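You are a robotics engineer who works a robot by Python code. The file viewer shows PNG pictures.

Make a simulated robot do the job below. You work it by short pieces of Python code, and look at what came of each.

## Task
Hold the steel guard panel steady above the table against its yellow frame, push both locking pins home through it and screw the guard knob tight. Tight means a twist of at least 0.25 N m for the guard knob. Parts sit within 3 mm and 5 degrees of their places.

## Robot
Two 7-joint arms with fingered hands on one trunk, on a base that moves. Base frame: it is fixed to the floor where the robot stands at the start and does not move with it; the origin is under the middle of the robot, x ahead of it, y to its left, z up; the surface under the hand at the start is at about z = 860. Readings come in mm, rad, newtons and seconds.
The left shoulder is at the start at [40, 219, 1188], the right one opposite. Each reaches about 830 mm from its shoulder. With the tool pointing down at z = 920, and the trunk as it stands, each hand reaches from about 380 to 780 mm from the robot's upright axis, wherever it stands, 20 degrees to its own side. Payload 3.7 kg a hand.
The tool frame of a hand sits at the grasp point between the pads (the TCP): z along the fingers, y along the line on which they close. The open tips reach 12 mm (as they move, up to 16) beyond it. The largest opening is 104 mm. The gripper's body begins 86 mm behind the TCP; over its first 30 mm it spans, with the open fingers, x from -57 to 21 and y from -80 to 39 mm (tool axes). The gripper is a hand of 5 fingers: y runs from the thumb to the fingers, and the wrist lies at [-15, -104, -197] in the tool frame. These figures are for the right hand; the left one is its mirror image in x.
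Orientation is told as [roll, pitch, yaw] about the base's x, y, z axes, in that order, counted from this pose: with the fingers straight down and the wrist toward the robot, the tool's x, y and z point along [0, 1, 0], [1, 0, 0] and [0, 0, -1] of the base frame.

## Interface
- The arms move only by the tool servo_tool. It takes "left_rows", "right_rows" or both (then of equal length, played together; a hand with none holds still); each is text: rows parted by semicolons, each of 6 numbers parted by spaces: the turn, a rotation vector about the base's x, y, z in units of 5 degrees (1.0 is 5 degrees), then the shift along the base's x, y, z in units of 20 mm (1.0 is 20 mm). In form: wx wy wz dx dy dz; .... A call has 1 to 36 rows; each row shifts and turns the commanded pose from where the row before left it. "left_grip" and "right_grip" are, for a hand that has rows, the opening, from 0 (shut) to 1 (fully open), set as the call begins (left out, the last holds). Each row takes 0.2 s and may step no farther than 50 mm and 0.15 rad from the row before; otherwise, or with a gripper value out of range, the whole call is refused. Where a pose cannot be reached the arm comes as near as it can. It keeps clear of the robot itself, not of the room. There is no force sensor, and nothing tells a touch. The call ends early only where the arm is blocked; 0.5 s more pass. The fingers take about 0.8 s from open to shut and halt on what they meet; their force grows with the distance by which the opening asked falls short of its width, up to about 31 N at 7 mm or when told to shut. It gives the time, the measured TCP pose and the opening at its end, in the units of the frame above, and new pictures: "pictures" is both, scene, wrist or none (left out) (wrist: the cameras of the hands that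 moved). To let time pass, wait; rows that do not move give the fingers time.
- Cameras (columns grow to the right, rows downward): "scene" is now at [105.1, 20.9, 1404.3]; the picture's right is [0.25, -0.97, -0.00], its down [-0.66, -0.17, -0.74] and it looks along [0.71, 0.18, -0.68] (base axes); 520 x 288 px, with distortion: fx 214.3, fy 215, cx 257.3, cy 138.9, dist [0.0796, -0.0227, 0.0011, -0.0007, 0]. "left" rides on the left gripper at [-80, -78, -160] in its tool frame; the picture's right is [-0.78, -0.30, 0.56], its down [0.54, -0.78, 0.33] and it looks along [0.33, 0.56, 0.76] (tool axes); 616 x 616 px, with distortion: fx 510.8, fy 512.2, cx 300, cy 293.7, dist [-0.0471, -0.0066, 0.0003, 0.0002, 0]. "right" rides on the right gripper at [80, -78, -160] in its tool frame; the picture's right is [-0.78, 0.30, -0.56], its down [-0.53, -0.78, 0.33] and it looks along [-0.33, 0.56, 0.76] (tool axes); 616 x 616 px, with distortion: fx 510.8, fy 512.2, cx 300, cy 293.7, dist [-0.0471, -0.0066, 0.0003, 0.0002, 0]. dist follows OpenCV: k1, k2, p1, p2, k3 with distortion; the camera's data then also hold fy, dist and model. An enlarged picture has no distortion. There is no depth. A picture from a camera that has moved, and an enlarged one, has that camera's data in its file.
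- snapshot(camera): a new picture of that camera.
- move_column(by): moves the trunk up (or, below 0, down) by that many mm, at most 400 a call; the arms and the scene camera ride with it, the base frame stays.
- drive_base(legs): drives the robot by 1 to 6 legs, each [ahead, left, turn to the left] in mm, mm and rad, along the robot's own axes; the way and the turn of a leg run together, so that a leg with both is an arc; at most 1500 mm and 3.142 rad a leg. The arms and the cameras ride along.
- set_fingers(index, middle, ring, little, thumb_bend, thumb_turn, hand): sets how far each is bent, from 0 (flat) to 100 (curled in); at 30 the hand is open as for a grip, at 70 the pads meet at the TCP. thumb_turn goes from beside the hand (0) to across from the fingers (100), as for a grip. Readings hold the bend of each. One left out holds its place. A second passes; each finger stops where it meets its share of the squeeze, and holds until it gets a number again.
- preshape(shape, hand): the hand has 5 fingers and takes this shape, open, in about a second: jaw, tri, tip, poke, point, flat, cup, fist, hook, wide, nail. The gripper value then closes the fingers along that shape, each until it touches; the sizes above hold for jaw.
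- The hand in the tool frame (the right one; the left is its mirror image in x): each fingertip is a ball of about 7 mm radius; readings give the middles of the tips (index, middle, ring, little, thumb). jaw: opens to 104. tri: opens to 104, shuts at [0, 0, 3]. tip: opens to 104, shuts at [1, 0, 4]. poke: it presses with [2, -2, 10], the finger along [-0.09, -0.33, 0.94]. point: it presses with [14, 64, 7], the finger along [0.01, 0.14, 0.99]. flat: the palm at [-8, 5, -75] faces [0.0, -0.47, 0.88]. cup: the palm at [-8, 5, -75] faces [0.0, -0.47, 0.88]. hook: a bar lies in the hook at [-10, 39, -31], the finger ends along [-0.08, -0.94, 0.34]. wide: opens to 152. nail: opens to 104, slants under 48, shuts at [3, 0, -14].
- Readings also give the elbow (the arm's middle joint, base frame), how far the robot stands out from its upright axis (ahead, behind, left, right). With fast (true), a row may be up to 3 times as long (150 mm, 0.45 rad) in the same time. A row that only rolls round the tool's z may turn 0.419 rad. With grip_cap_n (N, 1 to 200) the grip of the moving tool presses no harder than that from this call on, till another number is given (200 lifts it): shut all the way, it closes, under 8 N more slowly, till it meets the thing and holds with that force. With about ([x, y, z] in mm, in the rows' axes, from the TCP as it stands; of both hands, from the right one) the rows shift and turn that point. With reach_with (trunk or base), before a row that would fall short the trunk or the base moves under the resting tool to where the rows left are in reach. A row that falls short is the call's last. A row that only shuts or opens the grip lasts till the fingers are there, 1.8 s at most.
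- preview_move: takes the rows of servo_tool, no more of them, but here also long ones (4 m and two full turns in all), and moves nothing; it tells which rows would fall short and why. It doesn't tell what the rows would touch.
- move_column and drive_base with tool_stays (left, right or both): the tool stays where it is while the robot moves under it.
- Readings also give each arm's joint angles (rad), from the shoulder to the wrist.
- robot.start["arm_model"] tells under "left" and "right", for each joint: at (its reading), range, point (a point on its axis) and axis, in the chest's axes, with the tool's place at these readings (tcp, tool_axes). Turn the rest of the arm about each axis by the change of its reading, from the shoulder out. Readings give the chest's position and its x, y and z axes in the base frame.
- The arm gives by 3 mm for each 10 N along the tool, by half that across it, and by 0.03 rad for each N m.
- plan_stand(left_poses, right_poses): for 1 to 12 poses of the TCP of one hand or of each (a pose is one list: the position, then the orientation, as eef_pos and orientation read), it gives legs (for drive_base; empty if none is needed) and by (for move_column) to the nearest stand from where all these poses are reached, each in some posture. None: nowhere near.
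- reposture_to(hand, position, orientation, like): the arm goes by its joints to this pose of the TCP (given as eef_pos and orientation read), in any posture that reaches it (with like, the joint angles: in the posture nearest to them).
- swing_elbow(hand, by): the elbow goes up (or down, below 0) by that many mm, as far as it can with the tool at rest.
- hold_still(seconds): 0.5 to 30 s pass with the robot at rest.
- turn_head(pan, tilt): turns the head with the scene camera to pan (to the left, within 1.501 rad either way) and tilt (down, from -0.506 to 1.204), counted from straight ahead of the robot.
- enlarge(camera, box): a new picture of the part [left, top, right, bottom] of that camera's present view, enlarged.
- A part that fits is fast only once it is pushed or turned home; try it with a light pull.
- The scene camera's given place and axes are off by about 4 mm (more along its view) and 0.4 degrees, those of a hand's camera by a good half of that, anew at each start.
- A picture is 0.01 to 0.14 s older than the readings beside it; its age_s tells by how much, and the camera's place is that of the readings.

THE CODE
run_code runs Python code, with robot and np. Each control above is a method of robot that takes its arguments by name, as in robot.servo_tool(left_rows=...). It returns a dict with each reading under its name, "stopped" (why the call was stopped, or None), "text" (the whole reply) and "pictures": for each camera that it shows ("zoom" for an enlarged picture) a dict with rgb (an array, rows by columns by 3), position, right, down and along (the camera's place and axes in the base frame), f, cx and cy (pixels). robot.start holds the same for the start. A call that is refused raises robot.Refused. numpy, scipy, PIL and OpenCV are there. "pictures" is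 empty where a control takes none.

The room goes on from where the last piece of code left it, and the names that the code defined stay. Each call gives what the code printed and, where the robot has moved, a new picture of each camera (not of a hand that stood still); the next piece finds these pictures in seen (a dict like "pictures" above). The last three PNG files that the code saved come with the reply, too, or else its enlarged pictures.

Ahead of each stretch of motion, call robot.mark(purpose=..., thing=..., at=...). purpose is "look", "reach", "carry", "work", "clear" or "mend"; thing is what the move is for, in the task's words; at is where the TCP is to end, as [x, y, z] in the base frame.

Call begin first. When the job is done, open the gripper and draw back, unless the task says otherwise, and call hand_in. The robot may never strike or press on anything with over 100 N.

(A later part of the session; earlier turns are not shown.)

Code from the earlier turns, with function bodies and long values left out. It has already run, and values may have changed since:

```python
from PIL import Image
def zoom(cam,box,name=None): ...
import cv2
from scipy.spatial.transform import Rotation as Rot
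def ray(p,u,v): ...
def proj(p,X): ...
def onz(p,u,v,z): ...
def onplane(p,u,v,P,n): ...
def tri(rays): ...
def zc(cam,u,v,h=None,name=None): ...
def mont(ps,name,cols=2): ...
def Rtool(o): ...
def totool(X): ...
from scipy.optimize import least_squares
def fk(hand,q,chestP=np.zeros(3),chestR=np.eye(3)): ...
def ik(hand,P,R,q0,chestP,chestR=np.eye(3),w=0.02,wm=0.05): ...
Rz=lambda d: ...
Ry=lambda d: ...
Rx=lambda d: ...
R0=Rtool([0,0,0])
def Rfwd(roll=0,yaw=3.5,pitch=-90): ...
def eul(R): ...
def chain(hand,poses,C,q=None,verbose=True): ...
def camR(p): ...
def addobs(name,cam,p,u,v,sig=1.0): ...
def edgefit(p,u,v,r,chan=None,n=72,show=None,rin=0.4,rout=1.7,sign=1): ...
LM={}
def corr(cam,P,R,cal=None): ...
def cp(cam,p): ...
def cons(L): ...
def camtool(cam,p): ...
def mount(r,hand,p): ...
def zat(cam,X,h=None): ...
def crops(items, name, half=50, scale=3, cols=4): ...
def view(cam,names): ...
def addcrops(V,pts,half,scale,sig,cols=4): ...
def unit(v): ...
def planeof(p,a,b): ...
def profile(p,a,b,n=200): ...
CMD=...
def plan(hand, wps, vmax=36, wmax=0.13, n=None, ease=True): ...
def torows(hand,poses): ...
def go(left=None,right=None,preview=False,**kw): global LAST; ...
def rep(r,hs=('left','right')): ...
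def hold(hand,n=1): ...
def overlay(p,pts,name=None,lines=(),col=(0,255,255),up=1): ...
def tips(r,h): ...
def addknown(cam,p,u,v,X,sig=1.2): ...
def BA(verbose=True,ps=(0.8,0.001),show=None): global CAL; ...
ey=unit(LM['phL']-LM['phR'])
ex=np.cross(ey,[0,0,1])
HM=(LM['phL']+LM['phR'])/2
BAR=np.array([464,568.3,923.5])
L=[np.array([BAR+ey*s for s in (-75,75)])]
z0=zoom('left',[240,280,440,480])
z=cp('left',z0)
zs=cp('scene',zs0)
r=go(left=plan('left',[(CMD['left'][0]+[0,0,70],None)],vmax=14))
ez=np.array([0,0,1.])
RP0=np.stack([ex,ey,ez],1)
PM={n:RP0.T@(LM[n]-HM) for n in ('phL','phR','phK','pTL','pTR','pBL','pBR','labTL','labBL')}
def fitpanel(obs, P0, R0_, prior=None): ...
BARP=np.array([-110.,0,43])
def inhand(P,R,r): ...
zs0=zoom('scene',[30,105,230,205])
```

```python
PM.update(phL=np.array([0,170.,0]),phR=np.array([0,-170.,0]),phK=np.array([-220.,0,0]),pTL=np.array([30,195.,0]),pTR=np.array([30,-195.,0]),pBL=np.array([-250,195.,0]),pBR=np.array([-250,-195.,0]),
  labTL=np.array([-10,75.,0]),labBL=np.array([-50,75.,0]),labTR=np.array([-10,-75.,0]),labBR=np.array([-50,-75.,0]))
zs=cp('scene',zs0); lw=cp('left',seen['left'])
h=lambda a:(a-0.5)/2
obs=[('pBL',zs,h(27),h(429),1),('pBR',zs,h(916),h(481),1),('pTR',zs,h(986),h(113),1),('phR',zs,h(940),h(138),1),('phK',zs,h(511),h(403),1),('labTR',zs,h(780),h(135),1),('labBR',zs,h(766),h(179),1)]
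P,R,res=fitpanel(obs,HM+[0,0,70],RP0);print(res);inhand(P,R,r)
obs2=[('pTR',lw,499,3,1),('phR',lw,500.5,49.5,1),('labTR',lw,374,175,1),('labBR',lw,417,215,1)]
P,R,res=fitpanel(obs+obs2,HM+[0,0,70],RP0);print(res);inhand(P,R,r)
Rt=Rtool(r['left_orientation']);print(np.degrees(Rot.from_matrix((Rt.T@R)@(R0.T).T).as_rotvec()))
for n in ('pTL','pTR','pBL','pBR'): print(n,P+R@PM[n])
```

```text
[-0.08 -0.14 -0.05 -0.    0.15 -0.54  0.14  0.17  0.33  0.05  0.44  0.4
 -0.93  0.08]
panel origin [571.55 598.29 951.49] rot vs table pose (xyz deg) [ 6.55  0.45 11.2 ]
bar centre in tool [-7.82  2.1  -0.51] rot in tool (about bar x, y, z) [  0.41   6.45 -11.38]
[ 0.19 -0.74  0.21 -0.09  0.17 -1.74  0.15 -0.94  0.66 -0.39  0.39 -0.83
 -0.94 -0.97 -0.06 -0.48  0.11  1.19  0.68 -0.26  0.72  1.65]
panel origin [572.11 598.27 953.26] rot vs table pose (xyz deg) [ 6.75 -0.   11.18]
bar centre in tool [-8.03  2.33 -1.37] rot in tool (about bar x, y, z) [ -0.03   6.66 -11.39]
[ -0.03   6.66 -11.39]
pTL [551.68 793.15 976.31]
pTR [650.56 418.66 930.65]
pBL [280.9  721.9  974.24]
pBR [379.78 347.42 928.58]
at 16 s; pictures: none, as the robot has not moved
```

```python
def setrel(P,R,r=None):
    global RELR,RELP
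    Pt,Rt=CMD['left']; RELR=Rt.T@R; RELP=Rt.T@(P+R@BARP-Pt)
setrel(P,R)
YAW=3.6
def handfor(bar,Rpan):
    Rt=Rpan@RELR.T; return np.array(bar,float)-Rt@RELP,Rt
def Rpan(th,roll=0,yaw=None): return Rz(YAW if yaw is None else yaw)@Rx(roll)@Ry(-th)
def corners(bar,Rp_): return np.array([np.array(bar)+Rp_@(PM[n]-BARP) for n in ('pTL','pTR','pBL','pBR')])
b=[455,470,1085];print(corners(b,Rpan(30)))
pl=plan('left',[handfor(b,Rpan(30))],vmax=20,wmax=0.06)
go(left=pl,preview=True)
r=go(left=pl)
```

```text
[[ 585.22  673.58 1117.76]
 [ 609.71  284.35 1117.76]
 [ 343.21  658.35  977.76]
 [ 367.7   269.12  977.76]]
12 rows; every row is in reach
left fingertips at the last pose, as now bent (base frame): [[466.0, 469.0, 1085.0], [466.0, 485.0, 1084.0], [466.0, 504.0, 1088.0], [460.0, 519.0, 1097.0], [447.0, 475.0, 1075.0]]
clock 19.1 stopped None
left [ 452.4  477.3 1084.3] err [-3.15 -0.54  3.18] [0.02 0.18 0.01] open 3.7 bend [67.0, 70.0, 71.0, 71.0, 67.0, 100.0]
   q [1.454, 1.747, -1.412, 2.285, 0.923, -0.552, 0.77] elbow [1.5, 655.5, 1196.9]
   tips [[-6.0, 10.8, 4.3], [9.6, 7.7, 2.4], [26.7, 6.4, -1.3], [42.0, 5.8, -14.0], [-3.4, -9.9, 1.6]]
chest [3.8, 121.0, 1188.0]
at 19 s; pictures: scene, left
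```

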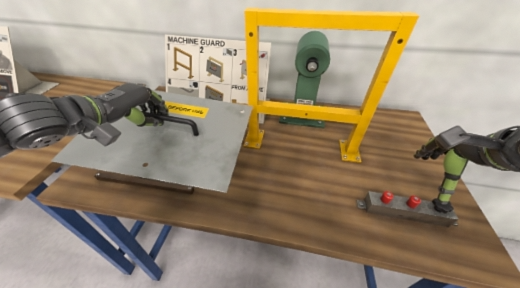

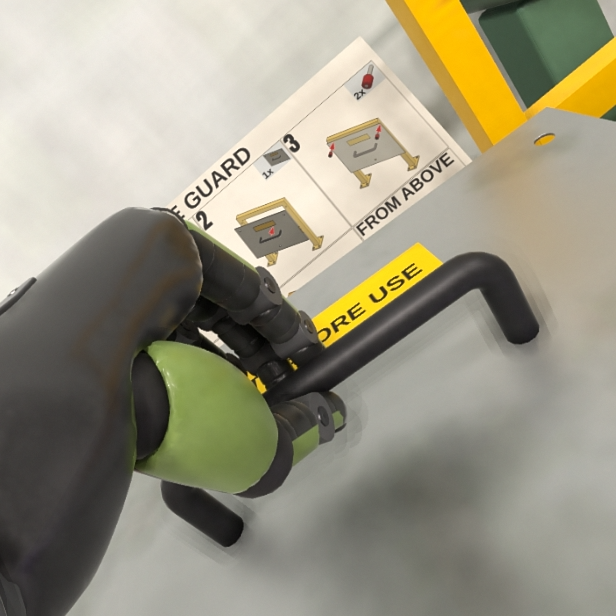

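```python
zs0=zoom('scene',[50,90,258,205]); Image.fromarray(zs0['rgb']).resize((1040,578),Image.BICUBIC).save('a.png')
z0=zoom('left',[200,260,400,460]); Image.fromarray(z0['rgb']).save('b.png'); print(zs0['rgb'].shape)
```

```text
(289, 520, 3)
at 19 s; pictures: a.png, b.png
```

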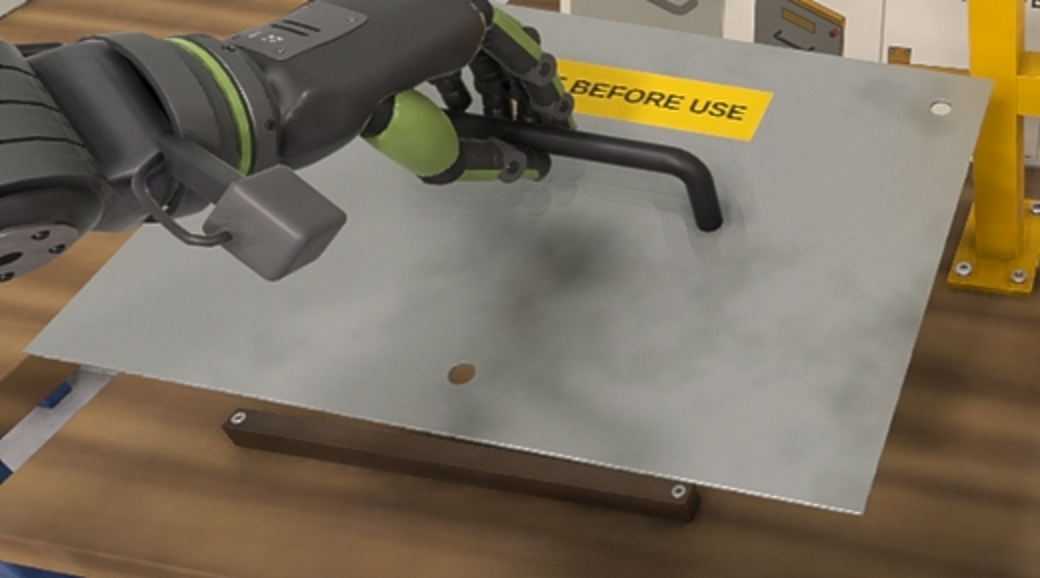

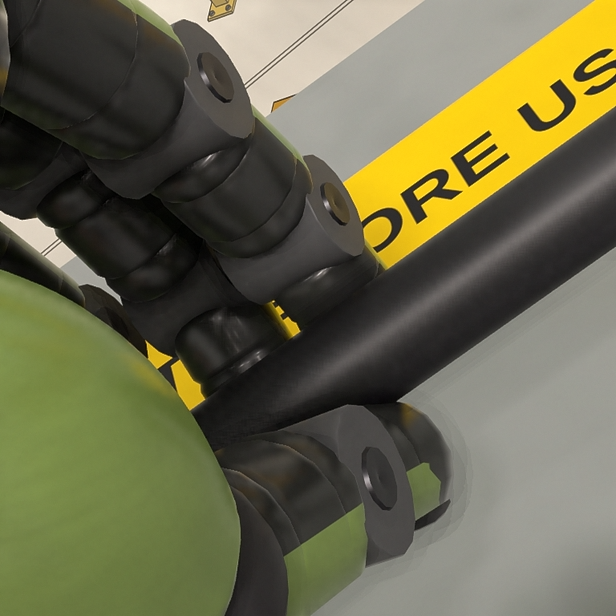

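```python
zs=cp('scene',zs0); lw=cp('left',seen['left'])
obs=[('pBL',zs,h(23),h(352),1),('pBR',zs,h(864),h(513),1),('pTR',zs,h(996),h(78),1),('phR',zs,h(940),h(107),1),('phK',zs,h(461),h(373),1),('labTR',zs,h(773),h(92),1),('labBR',zs,h(752),h(141),1)]
obs2=[('pTR',lw,548,107,1),('phR',lw,544,138,1),('labTR',lw,419,242,1)]
P,R,res=fitpanel(obs+obs2,HM+[0,-100,170],RP0);print(res);inhand(P,R,r)
for n in ('pTL','pTR','pBL','pBR'): print(n,P+R@PM[n])
print('batten',onz(zs,h(238),h(417),879),onz(zs,h(678),h(491),879))
```

```text
[-0.38 -0.26 -0.36  0.02 -0.43  1.41  0.78  0.62  0.79 -0.15  0.88  1.18
 -0.61  0.58 -1.53 -1.31  0.26  0.28 -0.27 -0.06]
panel origin [ 566.2   478.15 1056.45] rot vs table pose (xyz deg) [ 3.88 -6.11  0.11]
bar centre in tool [-8.99  2.73 -1.45] rot in tool (about bar x, y, z) [ 23.99   7.79 -11.77]
pTL [ 582.08  674.23 1071.51]
pTR [ 609.83  285.93 1048.  ]
pBL [ 304.37  656.25 1040.61]
pBR [ 332.12  267.95 1017.11]
batten [385.49 707.68 879.  ] [403.02 421.4  879.  ]
at 19 s; pictures: none, as the robot has not moved
```

```python
Rback=Rz(-8)@Rx(-2)@R0
Pd=np.array([463.5,574.5,921.5])
robot.mark(purpose='mend',thing='guard panel',at=Pd.tolist())
pl=plan('left',[(Pd+[0,-4,45],Rback),(Pd+[0,0,16],Rback)],vmax=20,wmax=0.08)
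r=go(left=pl+[(Pd+[0,0,8],Rback),(Pd+[0,0,2],Rback),(Pd,Rback)])
```

```text
clock 22.2 stopped None
left [464.8 575.  923.6] err [1.3 0.5 2.1] [-0.58  0.03 -0.25] open 4.5 bend [67.0, 71.0, 71.0, 71.0, 68.0, 100.0]
   q [1.215, 1.517, -1.412, 1.737, 1.494, -0.73, 0.106] elbow [76.9, 654.4, 1179.2]
   tips [[-4.4, 10.1, 4.1], [10.8, 6.0, 2.0], [27.2, 5.1, -0.4], [42.2, 6.7, -13.2], [-3.6, -6.3, 0.2]]
chest [4.2, 122.8, 1189.3]
at 22 s; pictures: scene, left
```

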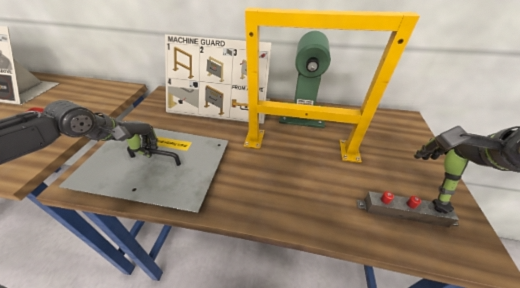

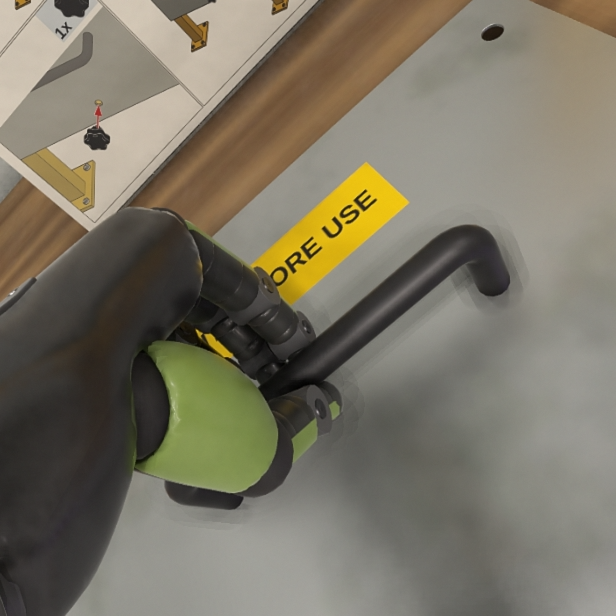

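```python
zs0=zoom('scene',[40,110,248,225]); Image.fromarray(zs0['rgb']).resize((1040,578),Image.BICUBIC).save('a.png')
```

```text
at 22 s; pictures: a.png
```

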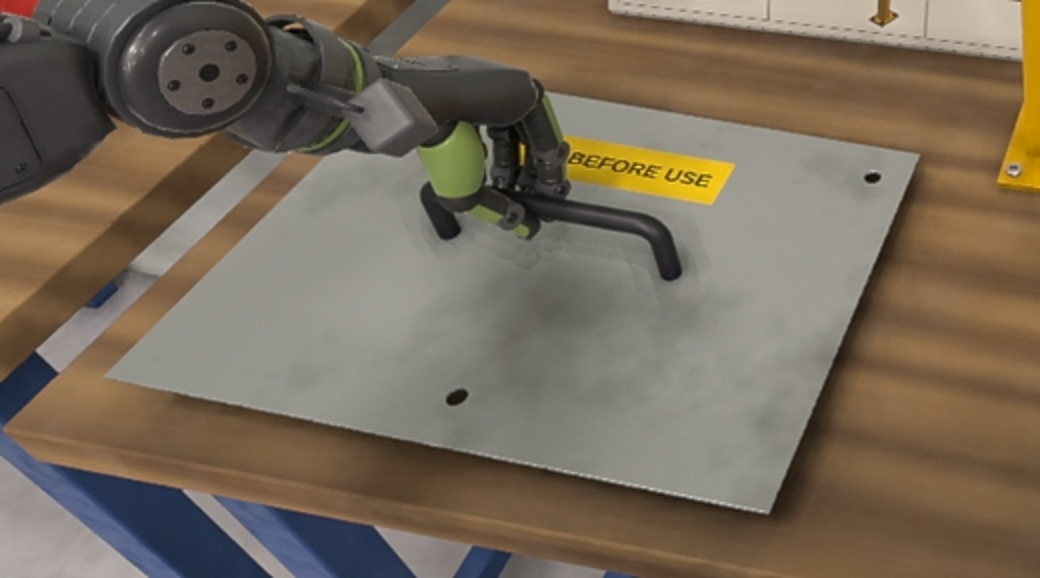

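```python
zs=cp('scene',zs0); lw=cp('left',seen['left'])
obs=[('pBL',zs,h(104),h(376),1),('pBR',zs,h(770),h(512),1),('pTR',zs,h(920),h(155),1),('phR',zs,h(872),h(177),1),('phK',zs,h(456),h(397),1),('labTR',zs,h(735),h(164),1),('labBR',zs,h(712),h(205),1)]
obs2=[('phR',lw,492,32,1),('labTR',lw,366,162,1),('labBR',lw,409,202,1)]
P,R,res=fitpanel(obs+obs2,HM,RP0);print(res);inhand(P,R,r)
for n in ('pTL','pTR','pBL','pBR'): print(n,P+R@PM[n])
```

```text
[-0.31 -0.16 -0.41  0.19 -0.14 -1.25  0.23 -0.6   0.91 -0.71  0.39 -0.45
 -0.2  -0.56 -0.03  0.22  0.18 -0.07  0.77  0.81]
panel origin [577.71 575.67 889.51] rot vs table pose (xyz deg) [ 2.98 -0.06  0.14]
bar centre in tool [-8.54  4.32 -8.  ] rot in tool (about bar x, y, z) [ -0.15   5.55 -11.98]
pTL [594.96 771.94 899.7 ]
pTR [620.32 383.29 879.58]
pBL [315.55 753.77 898.5 ]
pBR [340.92 365.12 878.38]
at 22 s; pictures: none, as the robot has not moved
```

```python
r=go(left=plan('left',[(CMD['left'][0]+[0,0,-10],Rx(-2.5)@CMD['left'][1])],n=3))
zs0=zoom('scene',[40,110,248,225]); Image.fromarray(zs0['rgb']).resize((1040,578),Image.BICUBIC).save('a.png')
zs=cp('scene',zs0)
print([ (n,proj(zs,LM[n])[0]*2+.5) for n in ('pBL','pBR','pTR','phK')])
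```

```text
clock 23.1 stopped None
left [462.2 573.9 915.2] err [-1.3 -0.6  3.7] [-0.02 -0.22 -0.03] open 4.7 bend [67.0, 71.0, 71.0, 71.0, 68.0, 100.0]
   q [1.192, 1.518, -1.421, 1.716, 1.553, -0.686, 0.066] elbow [74.5, 657.5, 1178.2]
   tips [[-5.3, 10.7, 3.7], [10.8, 6.0, 2.0], [27.1, 4.1, -0.9], [42.1, 5.7, -12.4], [-4.1, -5.3, 0.8]]
chest [3.8, 122.5, 1189.3]
[('pBL', array([117.19, 398.92])), ('pBR', array([766.27, 517.51])), ('pTR', array([918.88, 155.76])), ('phK', array([458.59, 409.02]))]
at 23 s; pictures: scene, left, a.png
```

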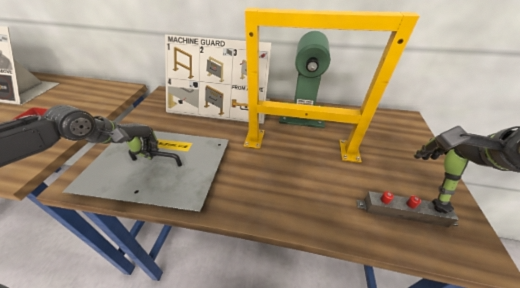

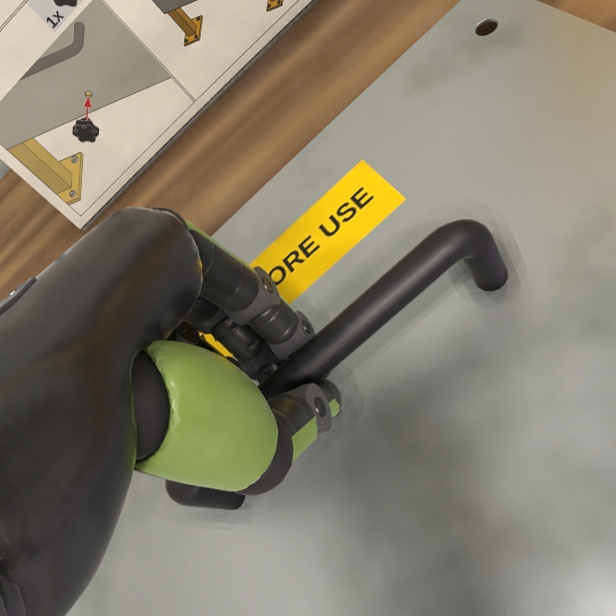

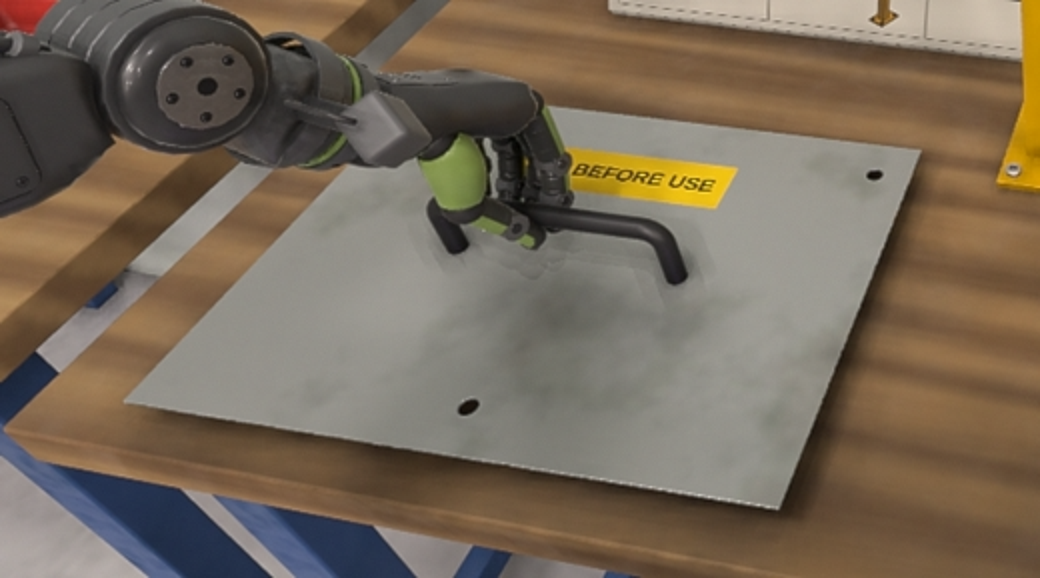

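```python
lw=cp('left',seen['left'])
obs=[('pBL',zs,h(124),h(402),1),('pBR',zs,h(779),h(508),1),('pTR',zs,h(921),h(150),1),('phR',zs,h(874),h(174),1),('phK',zs,h(468),h(407),1),('labTR',zs,h(738),h(168),1),('labBR',zs,h(717),h(209),1)]
obs2=[('phR',lw,486,26.5,1),('labTR',lw,363,159,1),('labBR',lw,406,199,1)]
P,R,res=fitpanel(obs+obs2,HM,RP0);print(res);inhand(P,R,r)
e=Rot.from_matrix(R).as_euler('xyz',degrees=True); BAR=P+R@BARP; print(e,BAR)
if abs(e[0])<0.6 and abs(e[1])<0.6:
    Rh=Rz(e[2])@R0
    Pn=BAR-Rh@np.array([12,8,-12.])
    r=go(left=hold('left',3)+plan('left',[(Pn,Rh)],n=4),left_grip=1.0)
    r=robot.preshape(shape='hook',hand='left'); rep(r,['left'])
    zs0=zc('scene',145,140,44); z0=robot.snapshot(camera='left')['pictures']['left']
    Image.fromarray(overlay(cp('scene',zs0),tips(r,'left'),up=2)).save('a.png')
```

```text
[-0.3  -0.31  0.24  0.07  0.64 -0.99  0.8  -0.47  0.54 -0.44  0.73 -0.48
 -0.37 -0.53  0.66 -0.36 -0.79  0.77  0.48  1.01]
panel origin [576.03 573.36 882.92] rot vs table pose (xyz deg) [-0.12 -0.16  0.98]
bar centre in tool [-9.33  5.41 -9.68] rot in tool (about bar x, y, z) [ -0.09   4.4  -12.59]
[-0.13 -0.15  4.56] [466.26 564.7  925.63]
clock 30.3 stopped None
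left [458.5 550.7 914.3] err [-0.74 -1.4   0.67] [-0.1  -0.24 -0.32] open 98.8 bend [30.0, 30.0, 30.0, 30.0, 33.0, 97.0]
   q [1.183, 1.499, -1.417, 1.902, 1.068, -0.808, 0.682] elbow [81.4, 654.5, 1171.7]
   tips [[-5.9, 57.8, 2.9], [10.8, 59.0, 4.2], [26.8, 58.9, 0.2], [43.6, 56.6, -19.5], [-0.4, -58.6, 2.1]]
chest [1.9, 120.4, 1188.5]
clock 31.9 stopped None
left [458.6 551.2 914.3] err [-0.64 -0.9   0.67] [-0.1  -0.24 -0.32] open 39.8 bend [56.0, 48.0, 57.0, 64.0, 75.0, 14.0]
   q [1.183, 1.499, -1.415, 1.902, 1.07, -0.808, 0.681] elbow [81.4, 654.5, 1171.7]
   tips [[-7.6, 34.7, -14.5], [9.5, 41.3, -8.0], [28.4, 31.9, -15.3], [48.5, 23.2, -27.8], [-49.1, 48.9, -42.4]]
chest [1.9, 120.4, 1188.5]
at 32 s; pictures: scene, left, a.png
```

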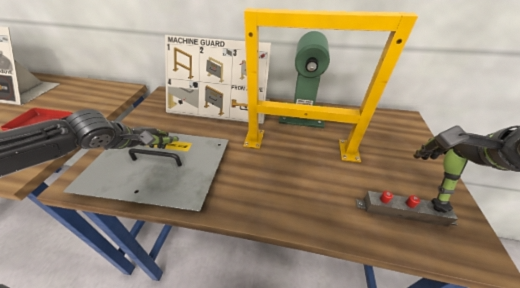

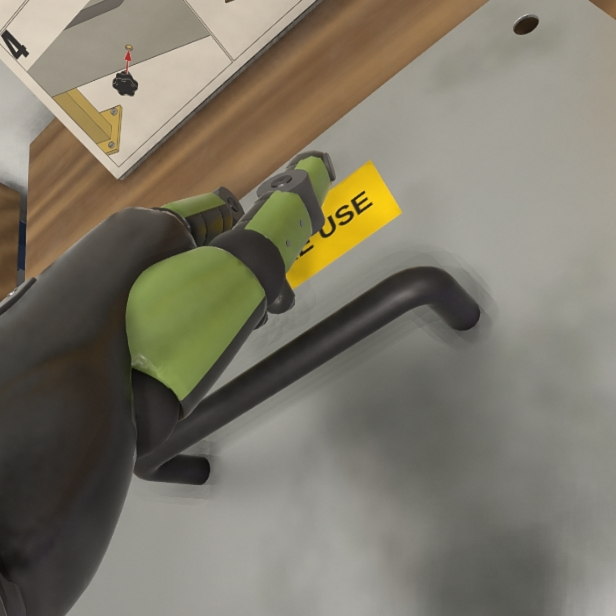

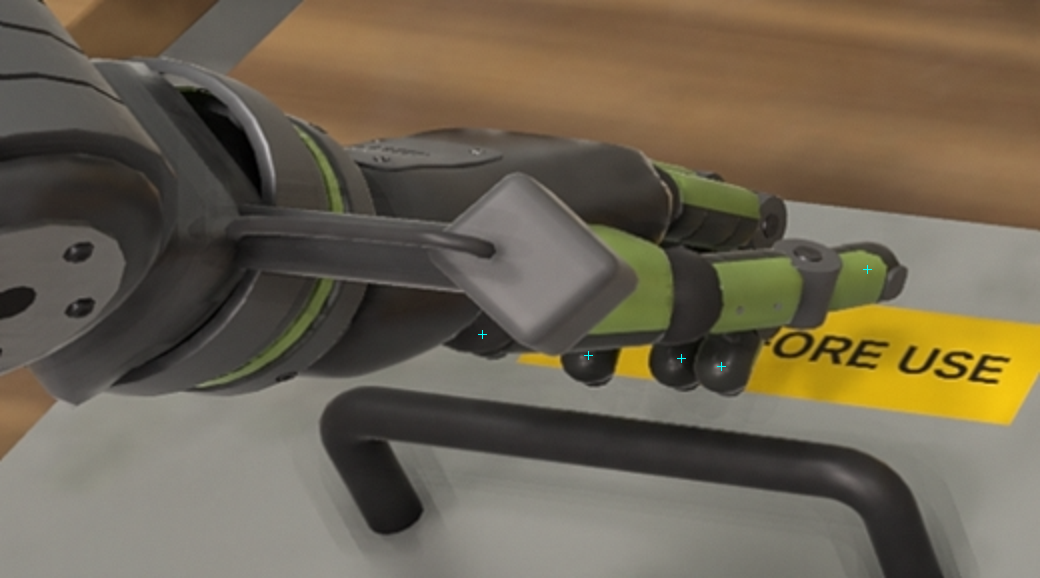

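```python
Pn=BAR-Rh@np.array([12,6.5,-40.])
robot.mark(purpose='reach',thing='guard panel handle',at=Pn.tolist())
r=go(left=plan('left',[(Pn,Rh)],n=4))
r=go(left=hold('left',1),left_grip=0)
zs0=zc('scene',145,150,44)
Image.fromarray(overlay(cp('scene',zs0),tips(r,'left'),up=2)).save('a.png')
```

```text
clock 33.1 stopped None
left [458.5 551.7 888.2] err [-2.24 -0.52  2.57] [-0.1  -0.24 -0.32] open 39.9 bend [59.0, 53.0, 58.0, 68.0, 74.0, 13.0]
   q [1.133, 1.477, -1.443, 1.874, 1.005, -0.744, 0.728] elbow [87.9, 651.7, 1169.8]
   tips [[-7.8, 32.9, -16.7], [9.6, 37.2, -10.3], [28.6, 31.2, -15.0], [47.8, 20.6, -30.1], [-49.1, 48.9, -42.4]]
chest [2.0, 120.5, 1188.5]
clock 33.8 stopped None
left [459.2 551.5 886.8] err [-1.54 -0.72  1.17] [-0.3   0.15 -0.21] open 27.5 bend [78.0, 77.0, 76.0, 70.0, 74.0, 13.0]
   q [1.133, 1.475, -1.443, 1.869, 1.014, -0.747, 0.723] elbow [84.2, 653.5, 1171.5]
   tips [[-7.0, 15.3, -29.1], [9.4, 15.1, -25.7], [27.0, 11.9, -27.4], [46.6, 19.5, -30.0], [-49.1, 48.9, -42.4]]
chest [2.5, 119.6, 1188.0]
at 34 s; pictures: scene, left, a.png
```

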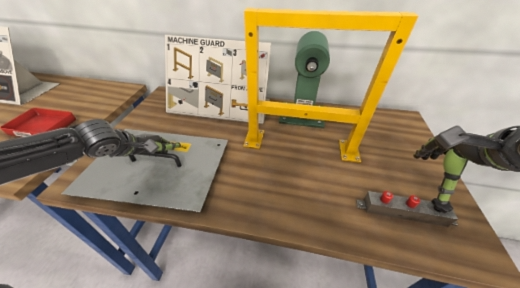

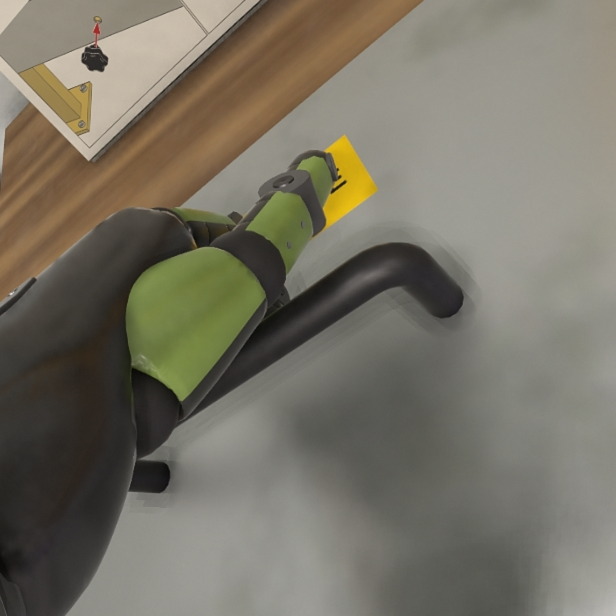

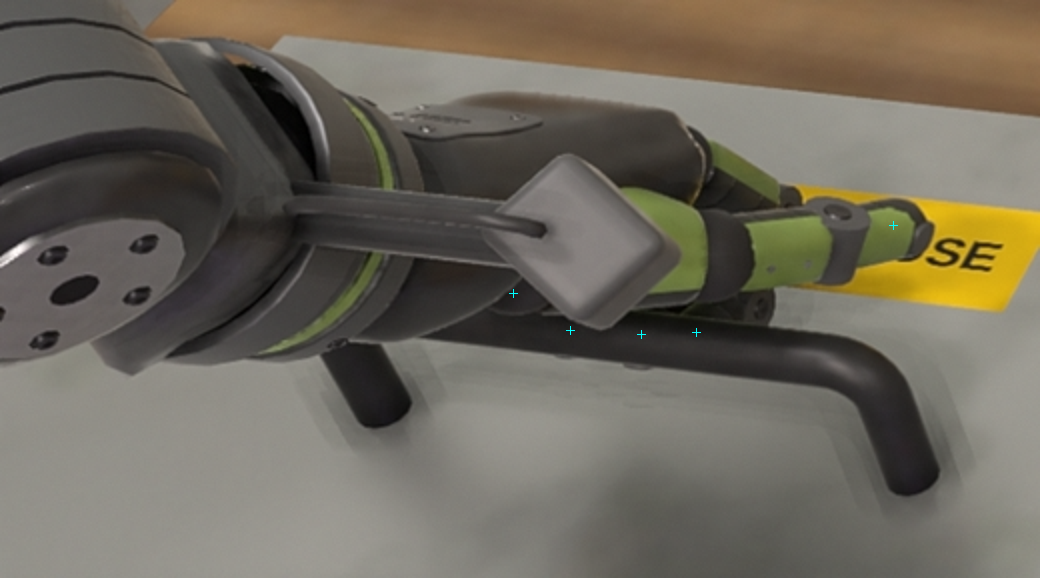

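```python
Rt=Rtool(r['left_orientation']);Pt=np.array(r['left_eef_pos'])
zs1=zoom('scene',[40,110,248,225]); zl=zoom('left',[130,130,330,330]); zr=zc('scene',152,143,24)
mont([cv2.resize(zs1['rgb'],(1040,578),interpolation=cv2.INTER_CUBIC)],'a.png',1)
mont([zl,zr],'b.png')
# camera pose in the tool frame, for pictures of the left camera
lw=cp('left',seen['left']); MC=Rt.T@(lw['position']-Pt); MR=Rt.T@camR(lw); print(MC)
def toolray(p,u,v):
    o,d=ray(p,u,v); c=camR(p).T@d; return MC,MR@c
def onx(p,u,v,x):
    o,d=toolray(p,u,v); return o+d*(x-o[0])/d[0]
for lab,pts in dict(open=[(250,243),(278,258)],half=[(252,245),(288,279)],b58=[(261,259),(298,301)],shut=[(269,283),(308,324)],hook=[(228,203)]).items():
    print(lab,[onx(seen['left'],u,v,x) for (u,v),x in zip(pts,(-13.5,-12))])
```

```text
[ -83.21  -77.87 -163.69]
open [array([-13.5 ,  50.66, -31.81]), array([-12.  ,  55.76,  -9.27])]
half [array([-13.5 ,  50.18, -30.77]), array([-12.  ,  45.17,  -7.12])]
b58 [array([-13.5 ,  44.71, -27.4 ]), array([-12.  ,  34.33,  -5.4 ])]
shut [array([-13.5 ,  32.73, -27.52]), array([-12.  ,  23.36,  -4.09])]
hook [array([-13.5 ,  68.37, -38.77])]
at 34 s; pictures: a.png, b.png
```

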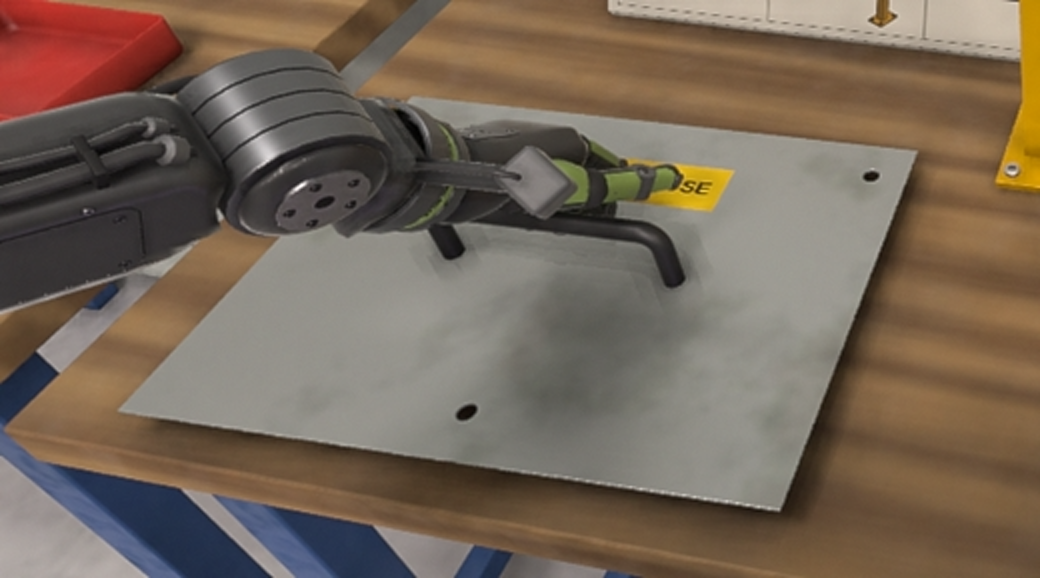

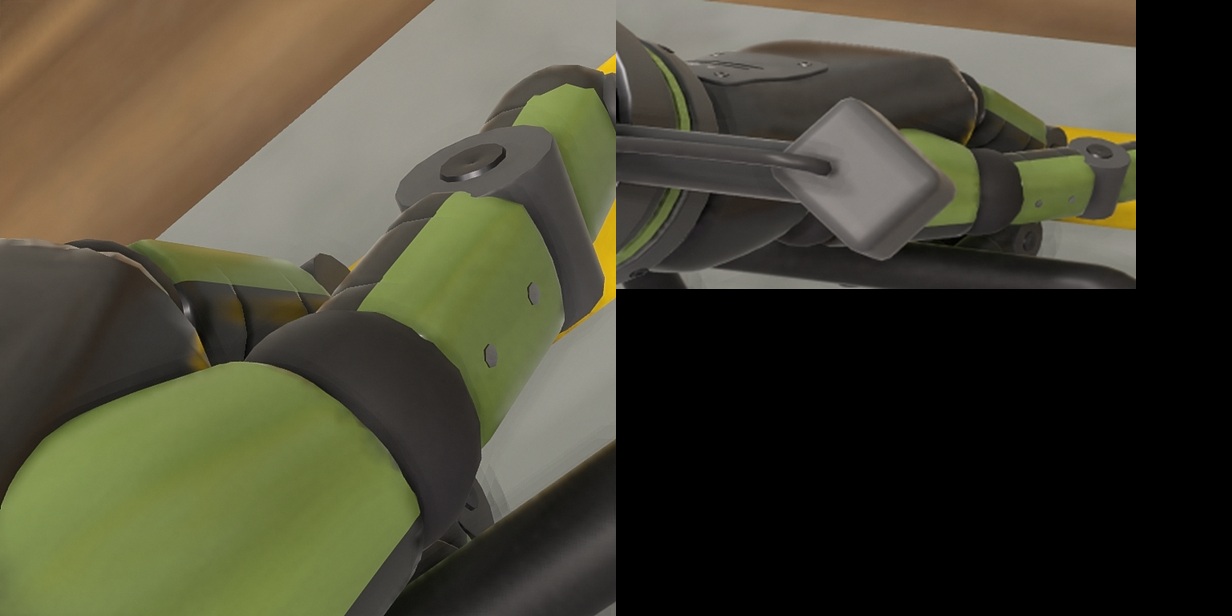

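```python
zs=cp('scene',zs1); lw=cp('left',seen['left'])
obs=[('pBL',zs,h(118),h(410),1),('pBR',zs,h(781),h(510),1),('pTR',zs,h(917),h(150),1),('pTL',zs,h(412),h(97),1),('phR',zs,h(871),h(176),1),('phK',zs,h(466),h(411),1),('labTR',zs,h(734),h(170),1),('labBR',zs,h(713),h(212),1)]
obs2=[('labTR',lw,345,134,1),('labBR',lw,379,191,1)]
P,R,res=fitpanel(obs+obs2,HM,RP0);print(res);inhand(P,R,r)
e=Rot.from_matrix(R).as_euler('xyz',degrees=True); BAR=P+R@BARP; print(e,BAR)
```

```text
[-0.2   0.37 -0.53 -0.22  0.03  0.3   0.07 -0.45 -0.07 -0.08  0.47  0.32
  0.32  0.51 -0.48 -0.04  0.06  0.48 -0.11 -0.74]
panel origin [572.77 575.71 880.84] rot vs table pose (xyz deg) [-0.    0.06  1.77]
bar centre in tool [ 13.42   5.03 -37.24] rot in tool (about bar x, y, z) [-0.11  0.28 -1.  ]
[-0.    0.06  5.35] [463.29 565.45 923.95]
at 34 s; pictures: none, as the robot has not moved
```

```python
robot.mark(purpose='mend',thing='guard panel handle',at=(CMD['left'][0]+[-18,-2,-6]).tolist())
P0_,R0_=CMD['left']; R1=Rz(0.6)@R0_
d1=R0_@np.array([0,0,6.]); d2=R0_@np.array([-0.5,-18,6.])
r=go(left=[(P0_,R0_),(P0_+d1*0.4,R0_),(P0_+d1,R1),(P0_+d1*0.7+d2*0.3,R1),(P0_+d1*0.3+d2*0.7,R1),(P0_+d2,R1)],left_grip=1.0)
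r=go(left=hold('left',1),left_grip=0)
zs0=zc('scene',145,150,44)
Image.fromarray(overlay(cp('scene',zs0),tips(r,'left'),up=2)).save('a.png')
```

```text
clock 35.7 stopped None
left [442.8 550.2 878.6] err [-0.03 -0.09 -1.03] [-0.29 -0.03 -0.12] open 39.8 bend [59.0, 53.0, 58.0, 68.0, 74.0, 13.0]
   q [1.101, 1.511, -1.454, 1.922, 0.953, -0.724, 0.791] elbow [74.4, 653.3, 1177.7]
   tips [[-8.5, 33.3, -17.5], [10.1, 36.9, -11.2], [27.0, 30.5, -15.3], [45.9, 20.8, -28.8], [-49.1, 48.9, -42.4]]
chest [2.8, 120.4, 1188.5]
clock 37.3 stopped None
left [442.9 550.6 877.9] err [ 0.07  0.31 -1.73] [-0.89  0.27 -0.18] open 16.9 bend [84.0, 89.0, 85.0, 74.0, 74.0, 13.0]
   q [1.1, 1.51, -1.454, 1.916, 0.967, -0.719, 0.784] elbow [76.5, 655.7, 1170.2]
   tips [[-6.4, 6.8, -36.8], [9.5, 4.7, -43.0], [27.0, 3.0, -42.3], [46.1, 13.7, -35.6], [-49.1, 48.9, -42.4]]
chest [2.2, 121.6, 1188.2]
at 37 s; pictures: scene, left, a.png
```

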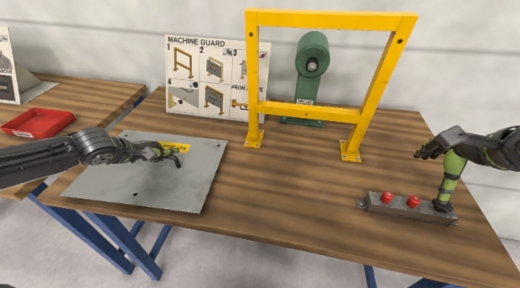

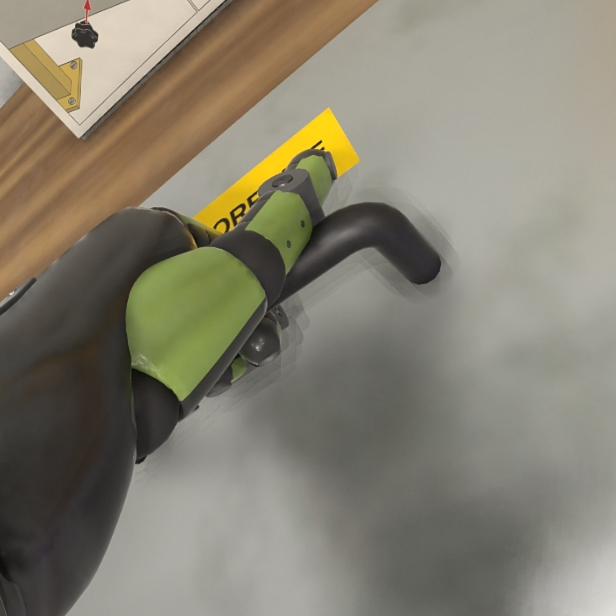

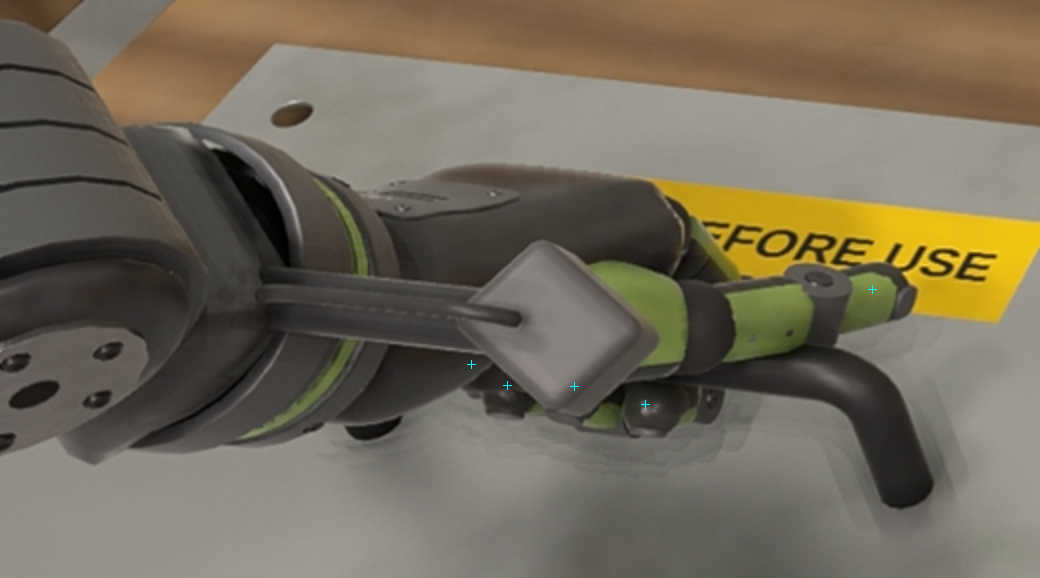

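```python
from scipy.ndimage import map_coordinates,gaussian_filter
def holefit(p,X,Rp_,rad=6.0,sign=0,span=0.35):
    # fit the projected rim of a hole: shift in the picture; returns centre pixel
    g=gaussian_filter(p['rgb'].astype(float),(0.7,0.7,0))
    a=np.linspace(0,2*np.pi,60,endpoint=False); ring=lambda s:proj(p,X+(np.outer(np.cos(a),Rp_[:,0])+np.outer(np.sin(a),Rp_[:,1]))*rad*s)
    c=proj(p,X)[0]; ri,ro=ring(0.85),ring(1.15)
    def score(d):
        A=np.stack([map_coordinates(g[...,k],(ri+d).T[::-1],order=1,mode='nearest')-map_coordinates(g[...,k],(ro+d).T[::-1],order=1,mode='nearest') for k in range(3)],1)
        return np.sqrt(np.linalg.norm(A,axis=1)).sum()
    sc=np.linalg.norm(ro-c,axis=1).max(); best=np.zeros(2)
    for rng,st in ((sc*2,sc/6),(sc/5,sc/30),(sc/25,sc/120)):
        cand=[best+[i,j] for i in np.arange(-rng,rng+1e-6,st) for j in np.arange(-rng,rng+1e-6,st)]
        best=max(cand,key=score)
    return c+best
zs1=zoom('scene',[40,110,248,225]); Image.fromarray(zs1['rgb']).resize((1040,578),Image.BICUBIC).save('a.png')
```

```text
at 37 s; pictures: a.png
```

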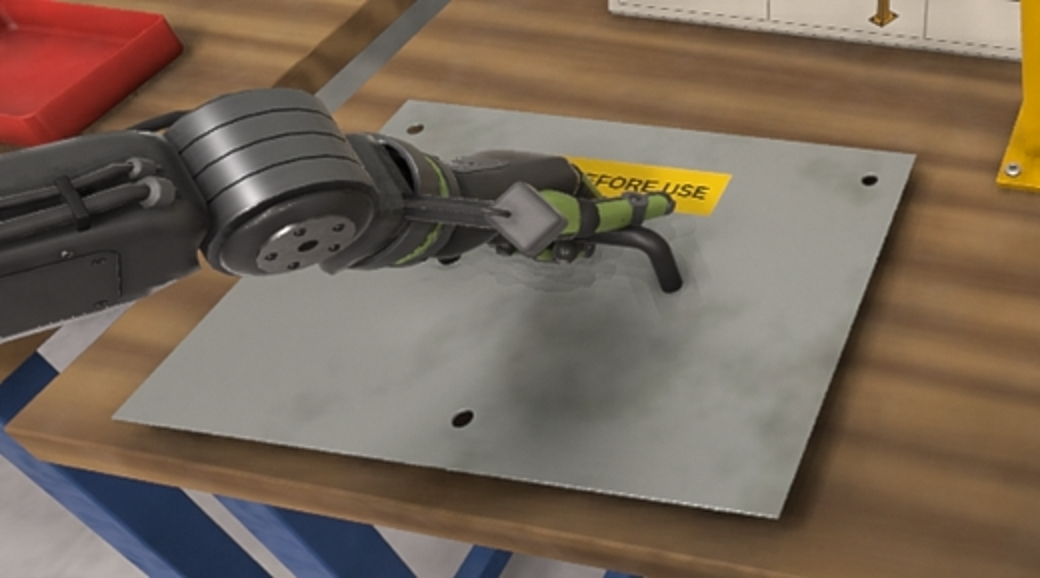

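```python
zs=cp('scene',zs1); lw=cp('left',seen['left'])
obs=[('pBL',zs,h(112),h(417),1),('pBR',zs,h(778),h(517),1),('pTR',zs,h(915),h(155),1),('pTL',zs,h(408),h(100),1),('phR',zs,h(869),h(180),1),('phL',zs,h(415),h(129),1),('phK',zs,h(462),h(418),1),('labTR',zs,h(731),h(174),1),('labBR',zs,h(710),h(216),1)]
obs2=[('labTR',lw,329,108,1),('labBR',lw,360,160,1)]
P,R,res=fitpanel(obs+obs2,HM,RP0);print(res);inhand(P,R,r)
e=Rot.from_matrix(R).as_euler('xyz',degrees=True); BAR=P+R@BARP; print(e,BAR)
```

```text
[-0.47  0.09 -0.17 -0.71  0.46 -1.51  0.1  -0.72  0.21 -1.19  0.12 -0.35
  0.24 -0.41  0.66 -0.41 -0.23 -0.73  0.08 -0.26  1.04  1.76]
panel origin [568.2  575.33 882.55] rot vs table pose (xyz deg) [-0.22 -0.07  1.82]
bar centre in tool [ 12.39  16.65 -47.84] rot in tool (about bar x, y, z) [-0.4   0.63 -0.42]
[-0.23 -0.05  5.41] [458.64 565.13 925.45]
at 37 s; pictures: none, as the robot has not moved
```

```python
robot.mark(purpose='reach',thing='guard panel',at=CMD['left'][0].tolist())
r=robot.set_fingers(hand='left',thumb_bend=8,thumb_turn=5); rep(r,['left'])
```

```text
clock 38.4 stopped None
left [441.5 549.1 879. ] err [-1.33 -1.19 -0.63] [-0.75 -0.01 -0.18] open 92.8 bend [84.0, 89.0, 85.0, 73.0, 35.0, 9.0]
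   q [1.1, 1.51, -1.454, 1.918, 0.965, -0.717, 0.785] elbow [76.5, 655.7, 1170.2]
   tips [[-7.7, 7.1, -36.9], [10.3, 3.3, -41.7], [27.3, 2.4, -41.8], [45.1, 13.7, -35.0], [-104.8, -20.5, -70.6]]
chest [2.1, 121.6, 1189.3]
at 38 s; pictures: scene, left
```

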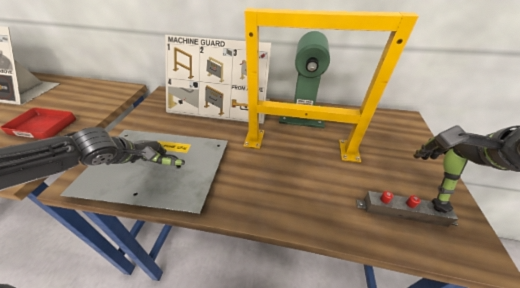

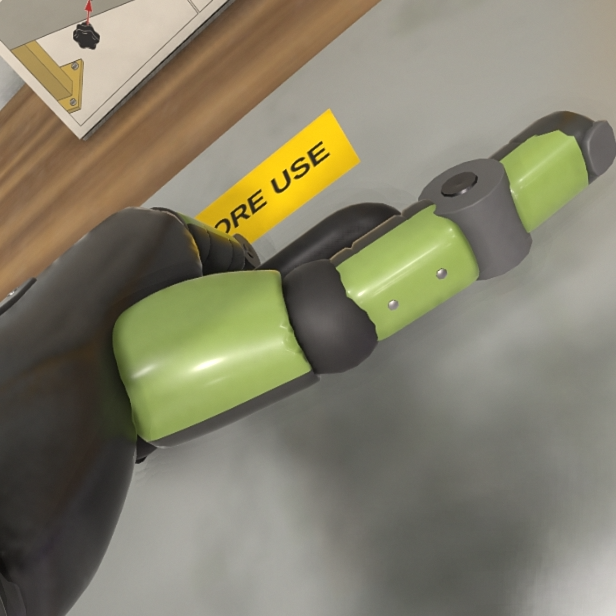

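```python
r2_=robot.snapshot(camera='left'); print(r2_['text'])
Image.fromarray(r2_['pictures']['left']['rgb']).save('a.png')
```

```text
taken
at 38 s; pictures: a.png
```

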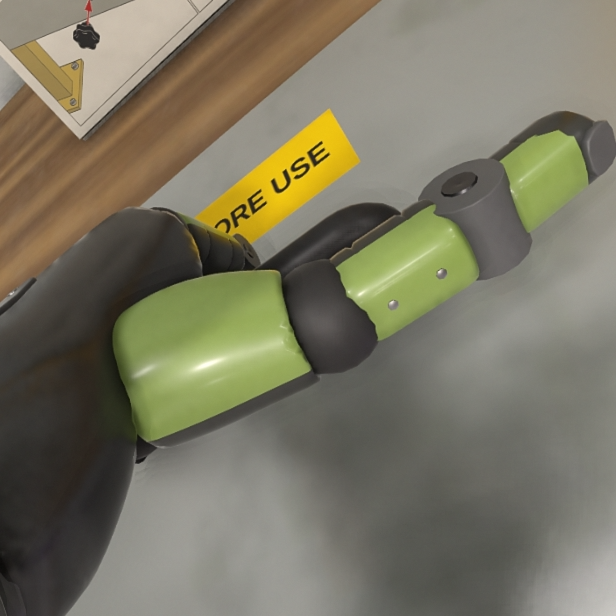

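```python
r=robot.set_fingers(hand='left',thumb_bend=8,thumb_turn=100); rep(r,['left'])
```

```text
clock 39.7 stopped None
left [441.6 549.  879.1] err [-1.23 -1.29 -0.53] [-0.75 -0.01 -0.18] open 85.7 bend [84.0, 89.0, 85.0, 73.0, 16.0, 46.0]
   q [1.1, 1.51, -1.454, 1.918, 0.963, -0.717, 0.785] elbow [76.5, 655.7, 1170.2]
   tips [[-7.7, 7.1, -36.9], [10.3, 3.3, -41.7], [27.3, 2.4, -41.8], [45.1, 13.7, -35.0], [-75.1, -66.8, -30.0]]
chest [2.1, 121.6, 1189.3]
at 40 s; pictures: scene, left
```

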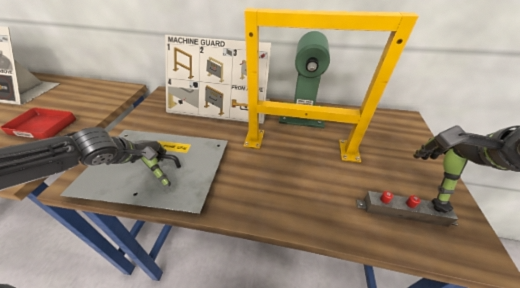

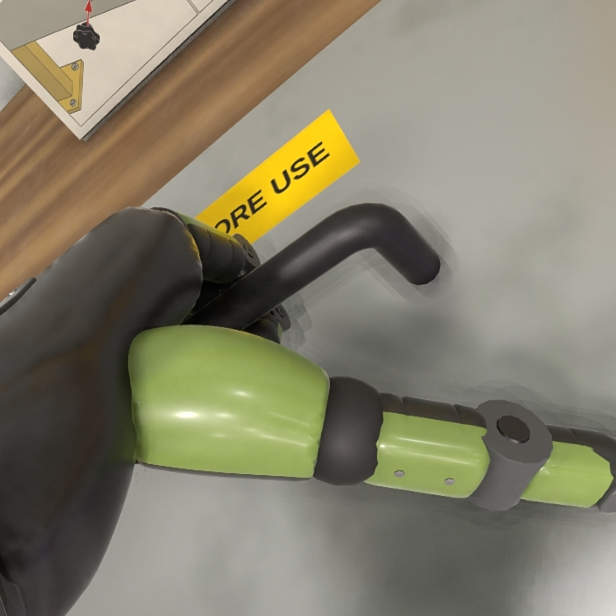

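```python
r=robot.set_fingers(hand='left',index=100,middle=100,ring=100,little=100,thumb_bend=8,thumb_turn=100); rep(r,['left'])
```

```text
clock 41.0 stopped None
left [443.9 548.2 879.4] err [ 1.07 -2.09 -0.23] [-0.94  0.89 -0.17] open 64.9 bend [88.0, 93.0, 88.0, 74.0, 2.0, 100.0]
   q [1.107, 1.504, -1.45, 1.909, 0.993, -0.735, 0.764] elbow [77.3, 654.2, 1172.7]
   tips [[-5.0, -3.1, -39.1], [9.6, -1.0, -47.6], [25.0, -1.5, -45.1], [46.5, 6.2, -29.7], [15.4, -73.7, -7.6]]
chest [3.2, 120.1, 1187.9]
at 41 s; pictures: scene, left
```

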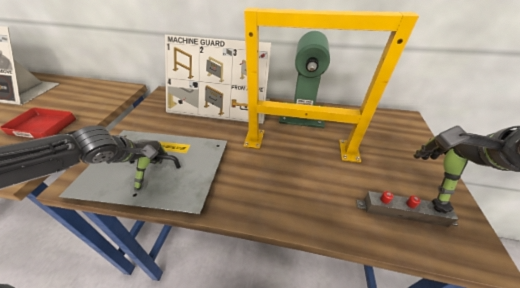

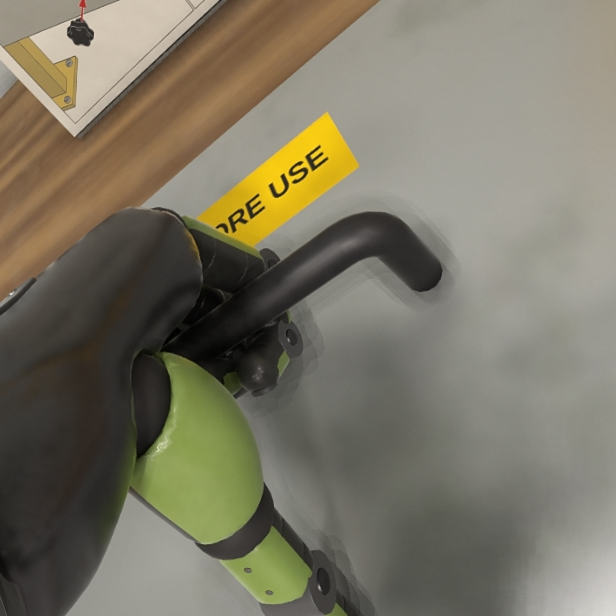

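```python
setrel(P,R)
robot.mark(purpose='carry',thing='guard panel',at=[665,120,1105])
b0=CMD['left'][0]+CMD['left'][1]@RELP
b=[450,500,1050]
pl=plan('left',[(CMD['left'][0]+[0,-3,40],None),handfor(b,Rpan(25))],vmax=18,wmax=0.07)
go(left=pl,preview=True)
r=go(left=pl)
zs1=zoom('scene',[50,85,258,200]); Image.fromarray(zs1['rgb']).resize((1040,578),Image.BICUBIC).save('a.png')
```

```text
11 rows; every row is in reach
left fingertips at the last pose, as now bent (base frame): [[435.0, 480.0, 1037.0], [432.0, 495.0, 1046.0], [431.0, 511.0, 1043.0], [445.0, 532.0, 1033.0], [382.0, 499.0, 979.0]]
clock 43.8 stopped None
left [ 452.9  485.6 1003.2] err [-1.73 -1.56  2.02] [-0.54  0.39 -0.36] open 60.8 bend [89.0, 93.0, 89.0, 77.0, 15.0, 92.0]
   q [1.169, 1.646, -1.381, 2.318, 0.417, -0.763, 1.288] elbow [38.3, 655.9, 1195.8]
   tips [[-2.5, -6.2, -39.1], [9.9, -3.5, -48.0], [26.0, -3.8, -46.5], [39.4, -2.7, -24.5], [-9.6, -74.0, -3.8]]
chest [3.9, 122.8, 1188.7]
at 44 s; pictures: scene, left, a.png
```

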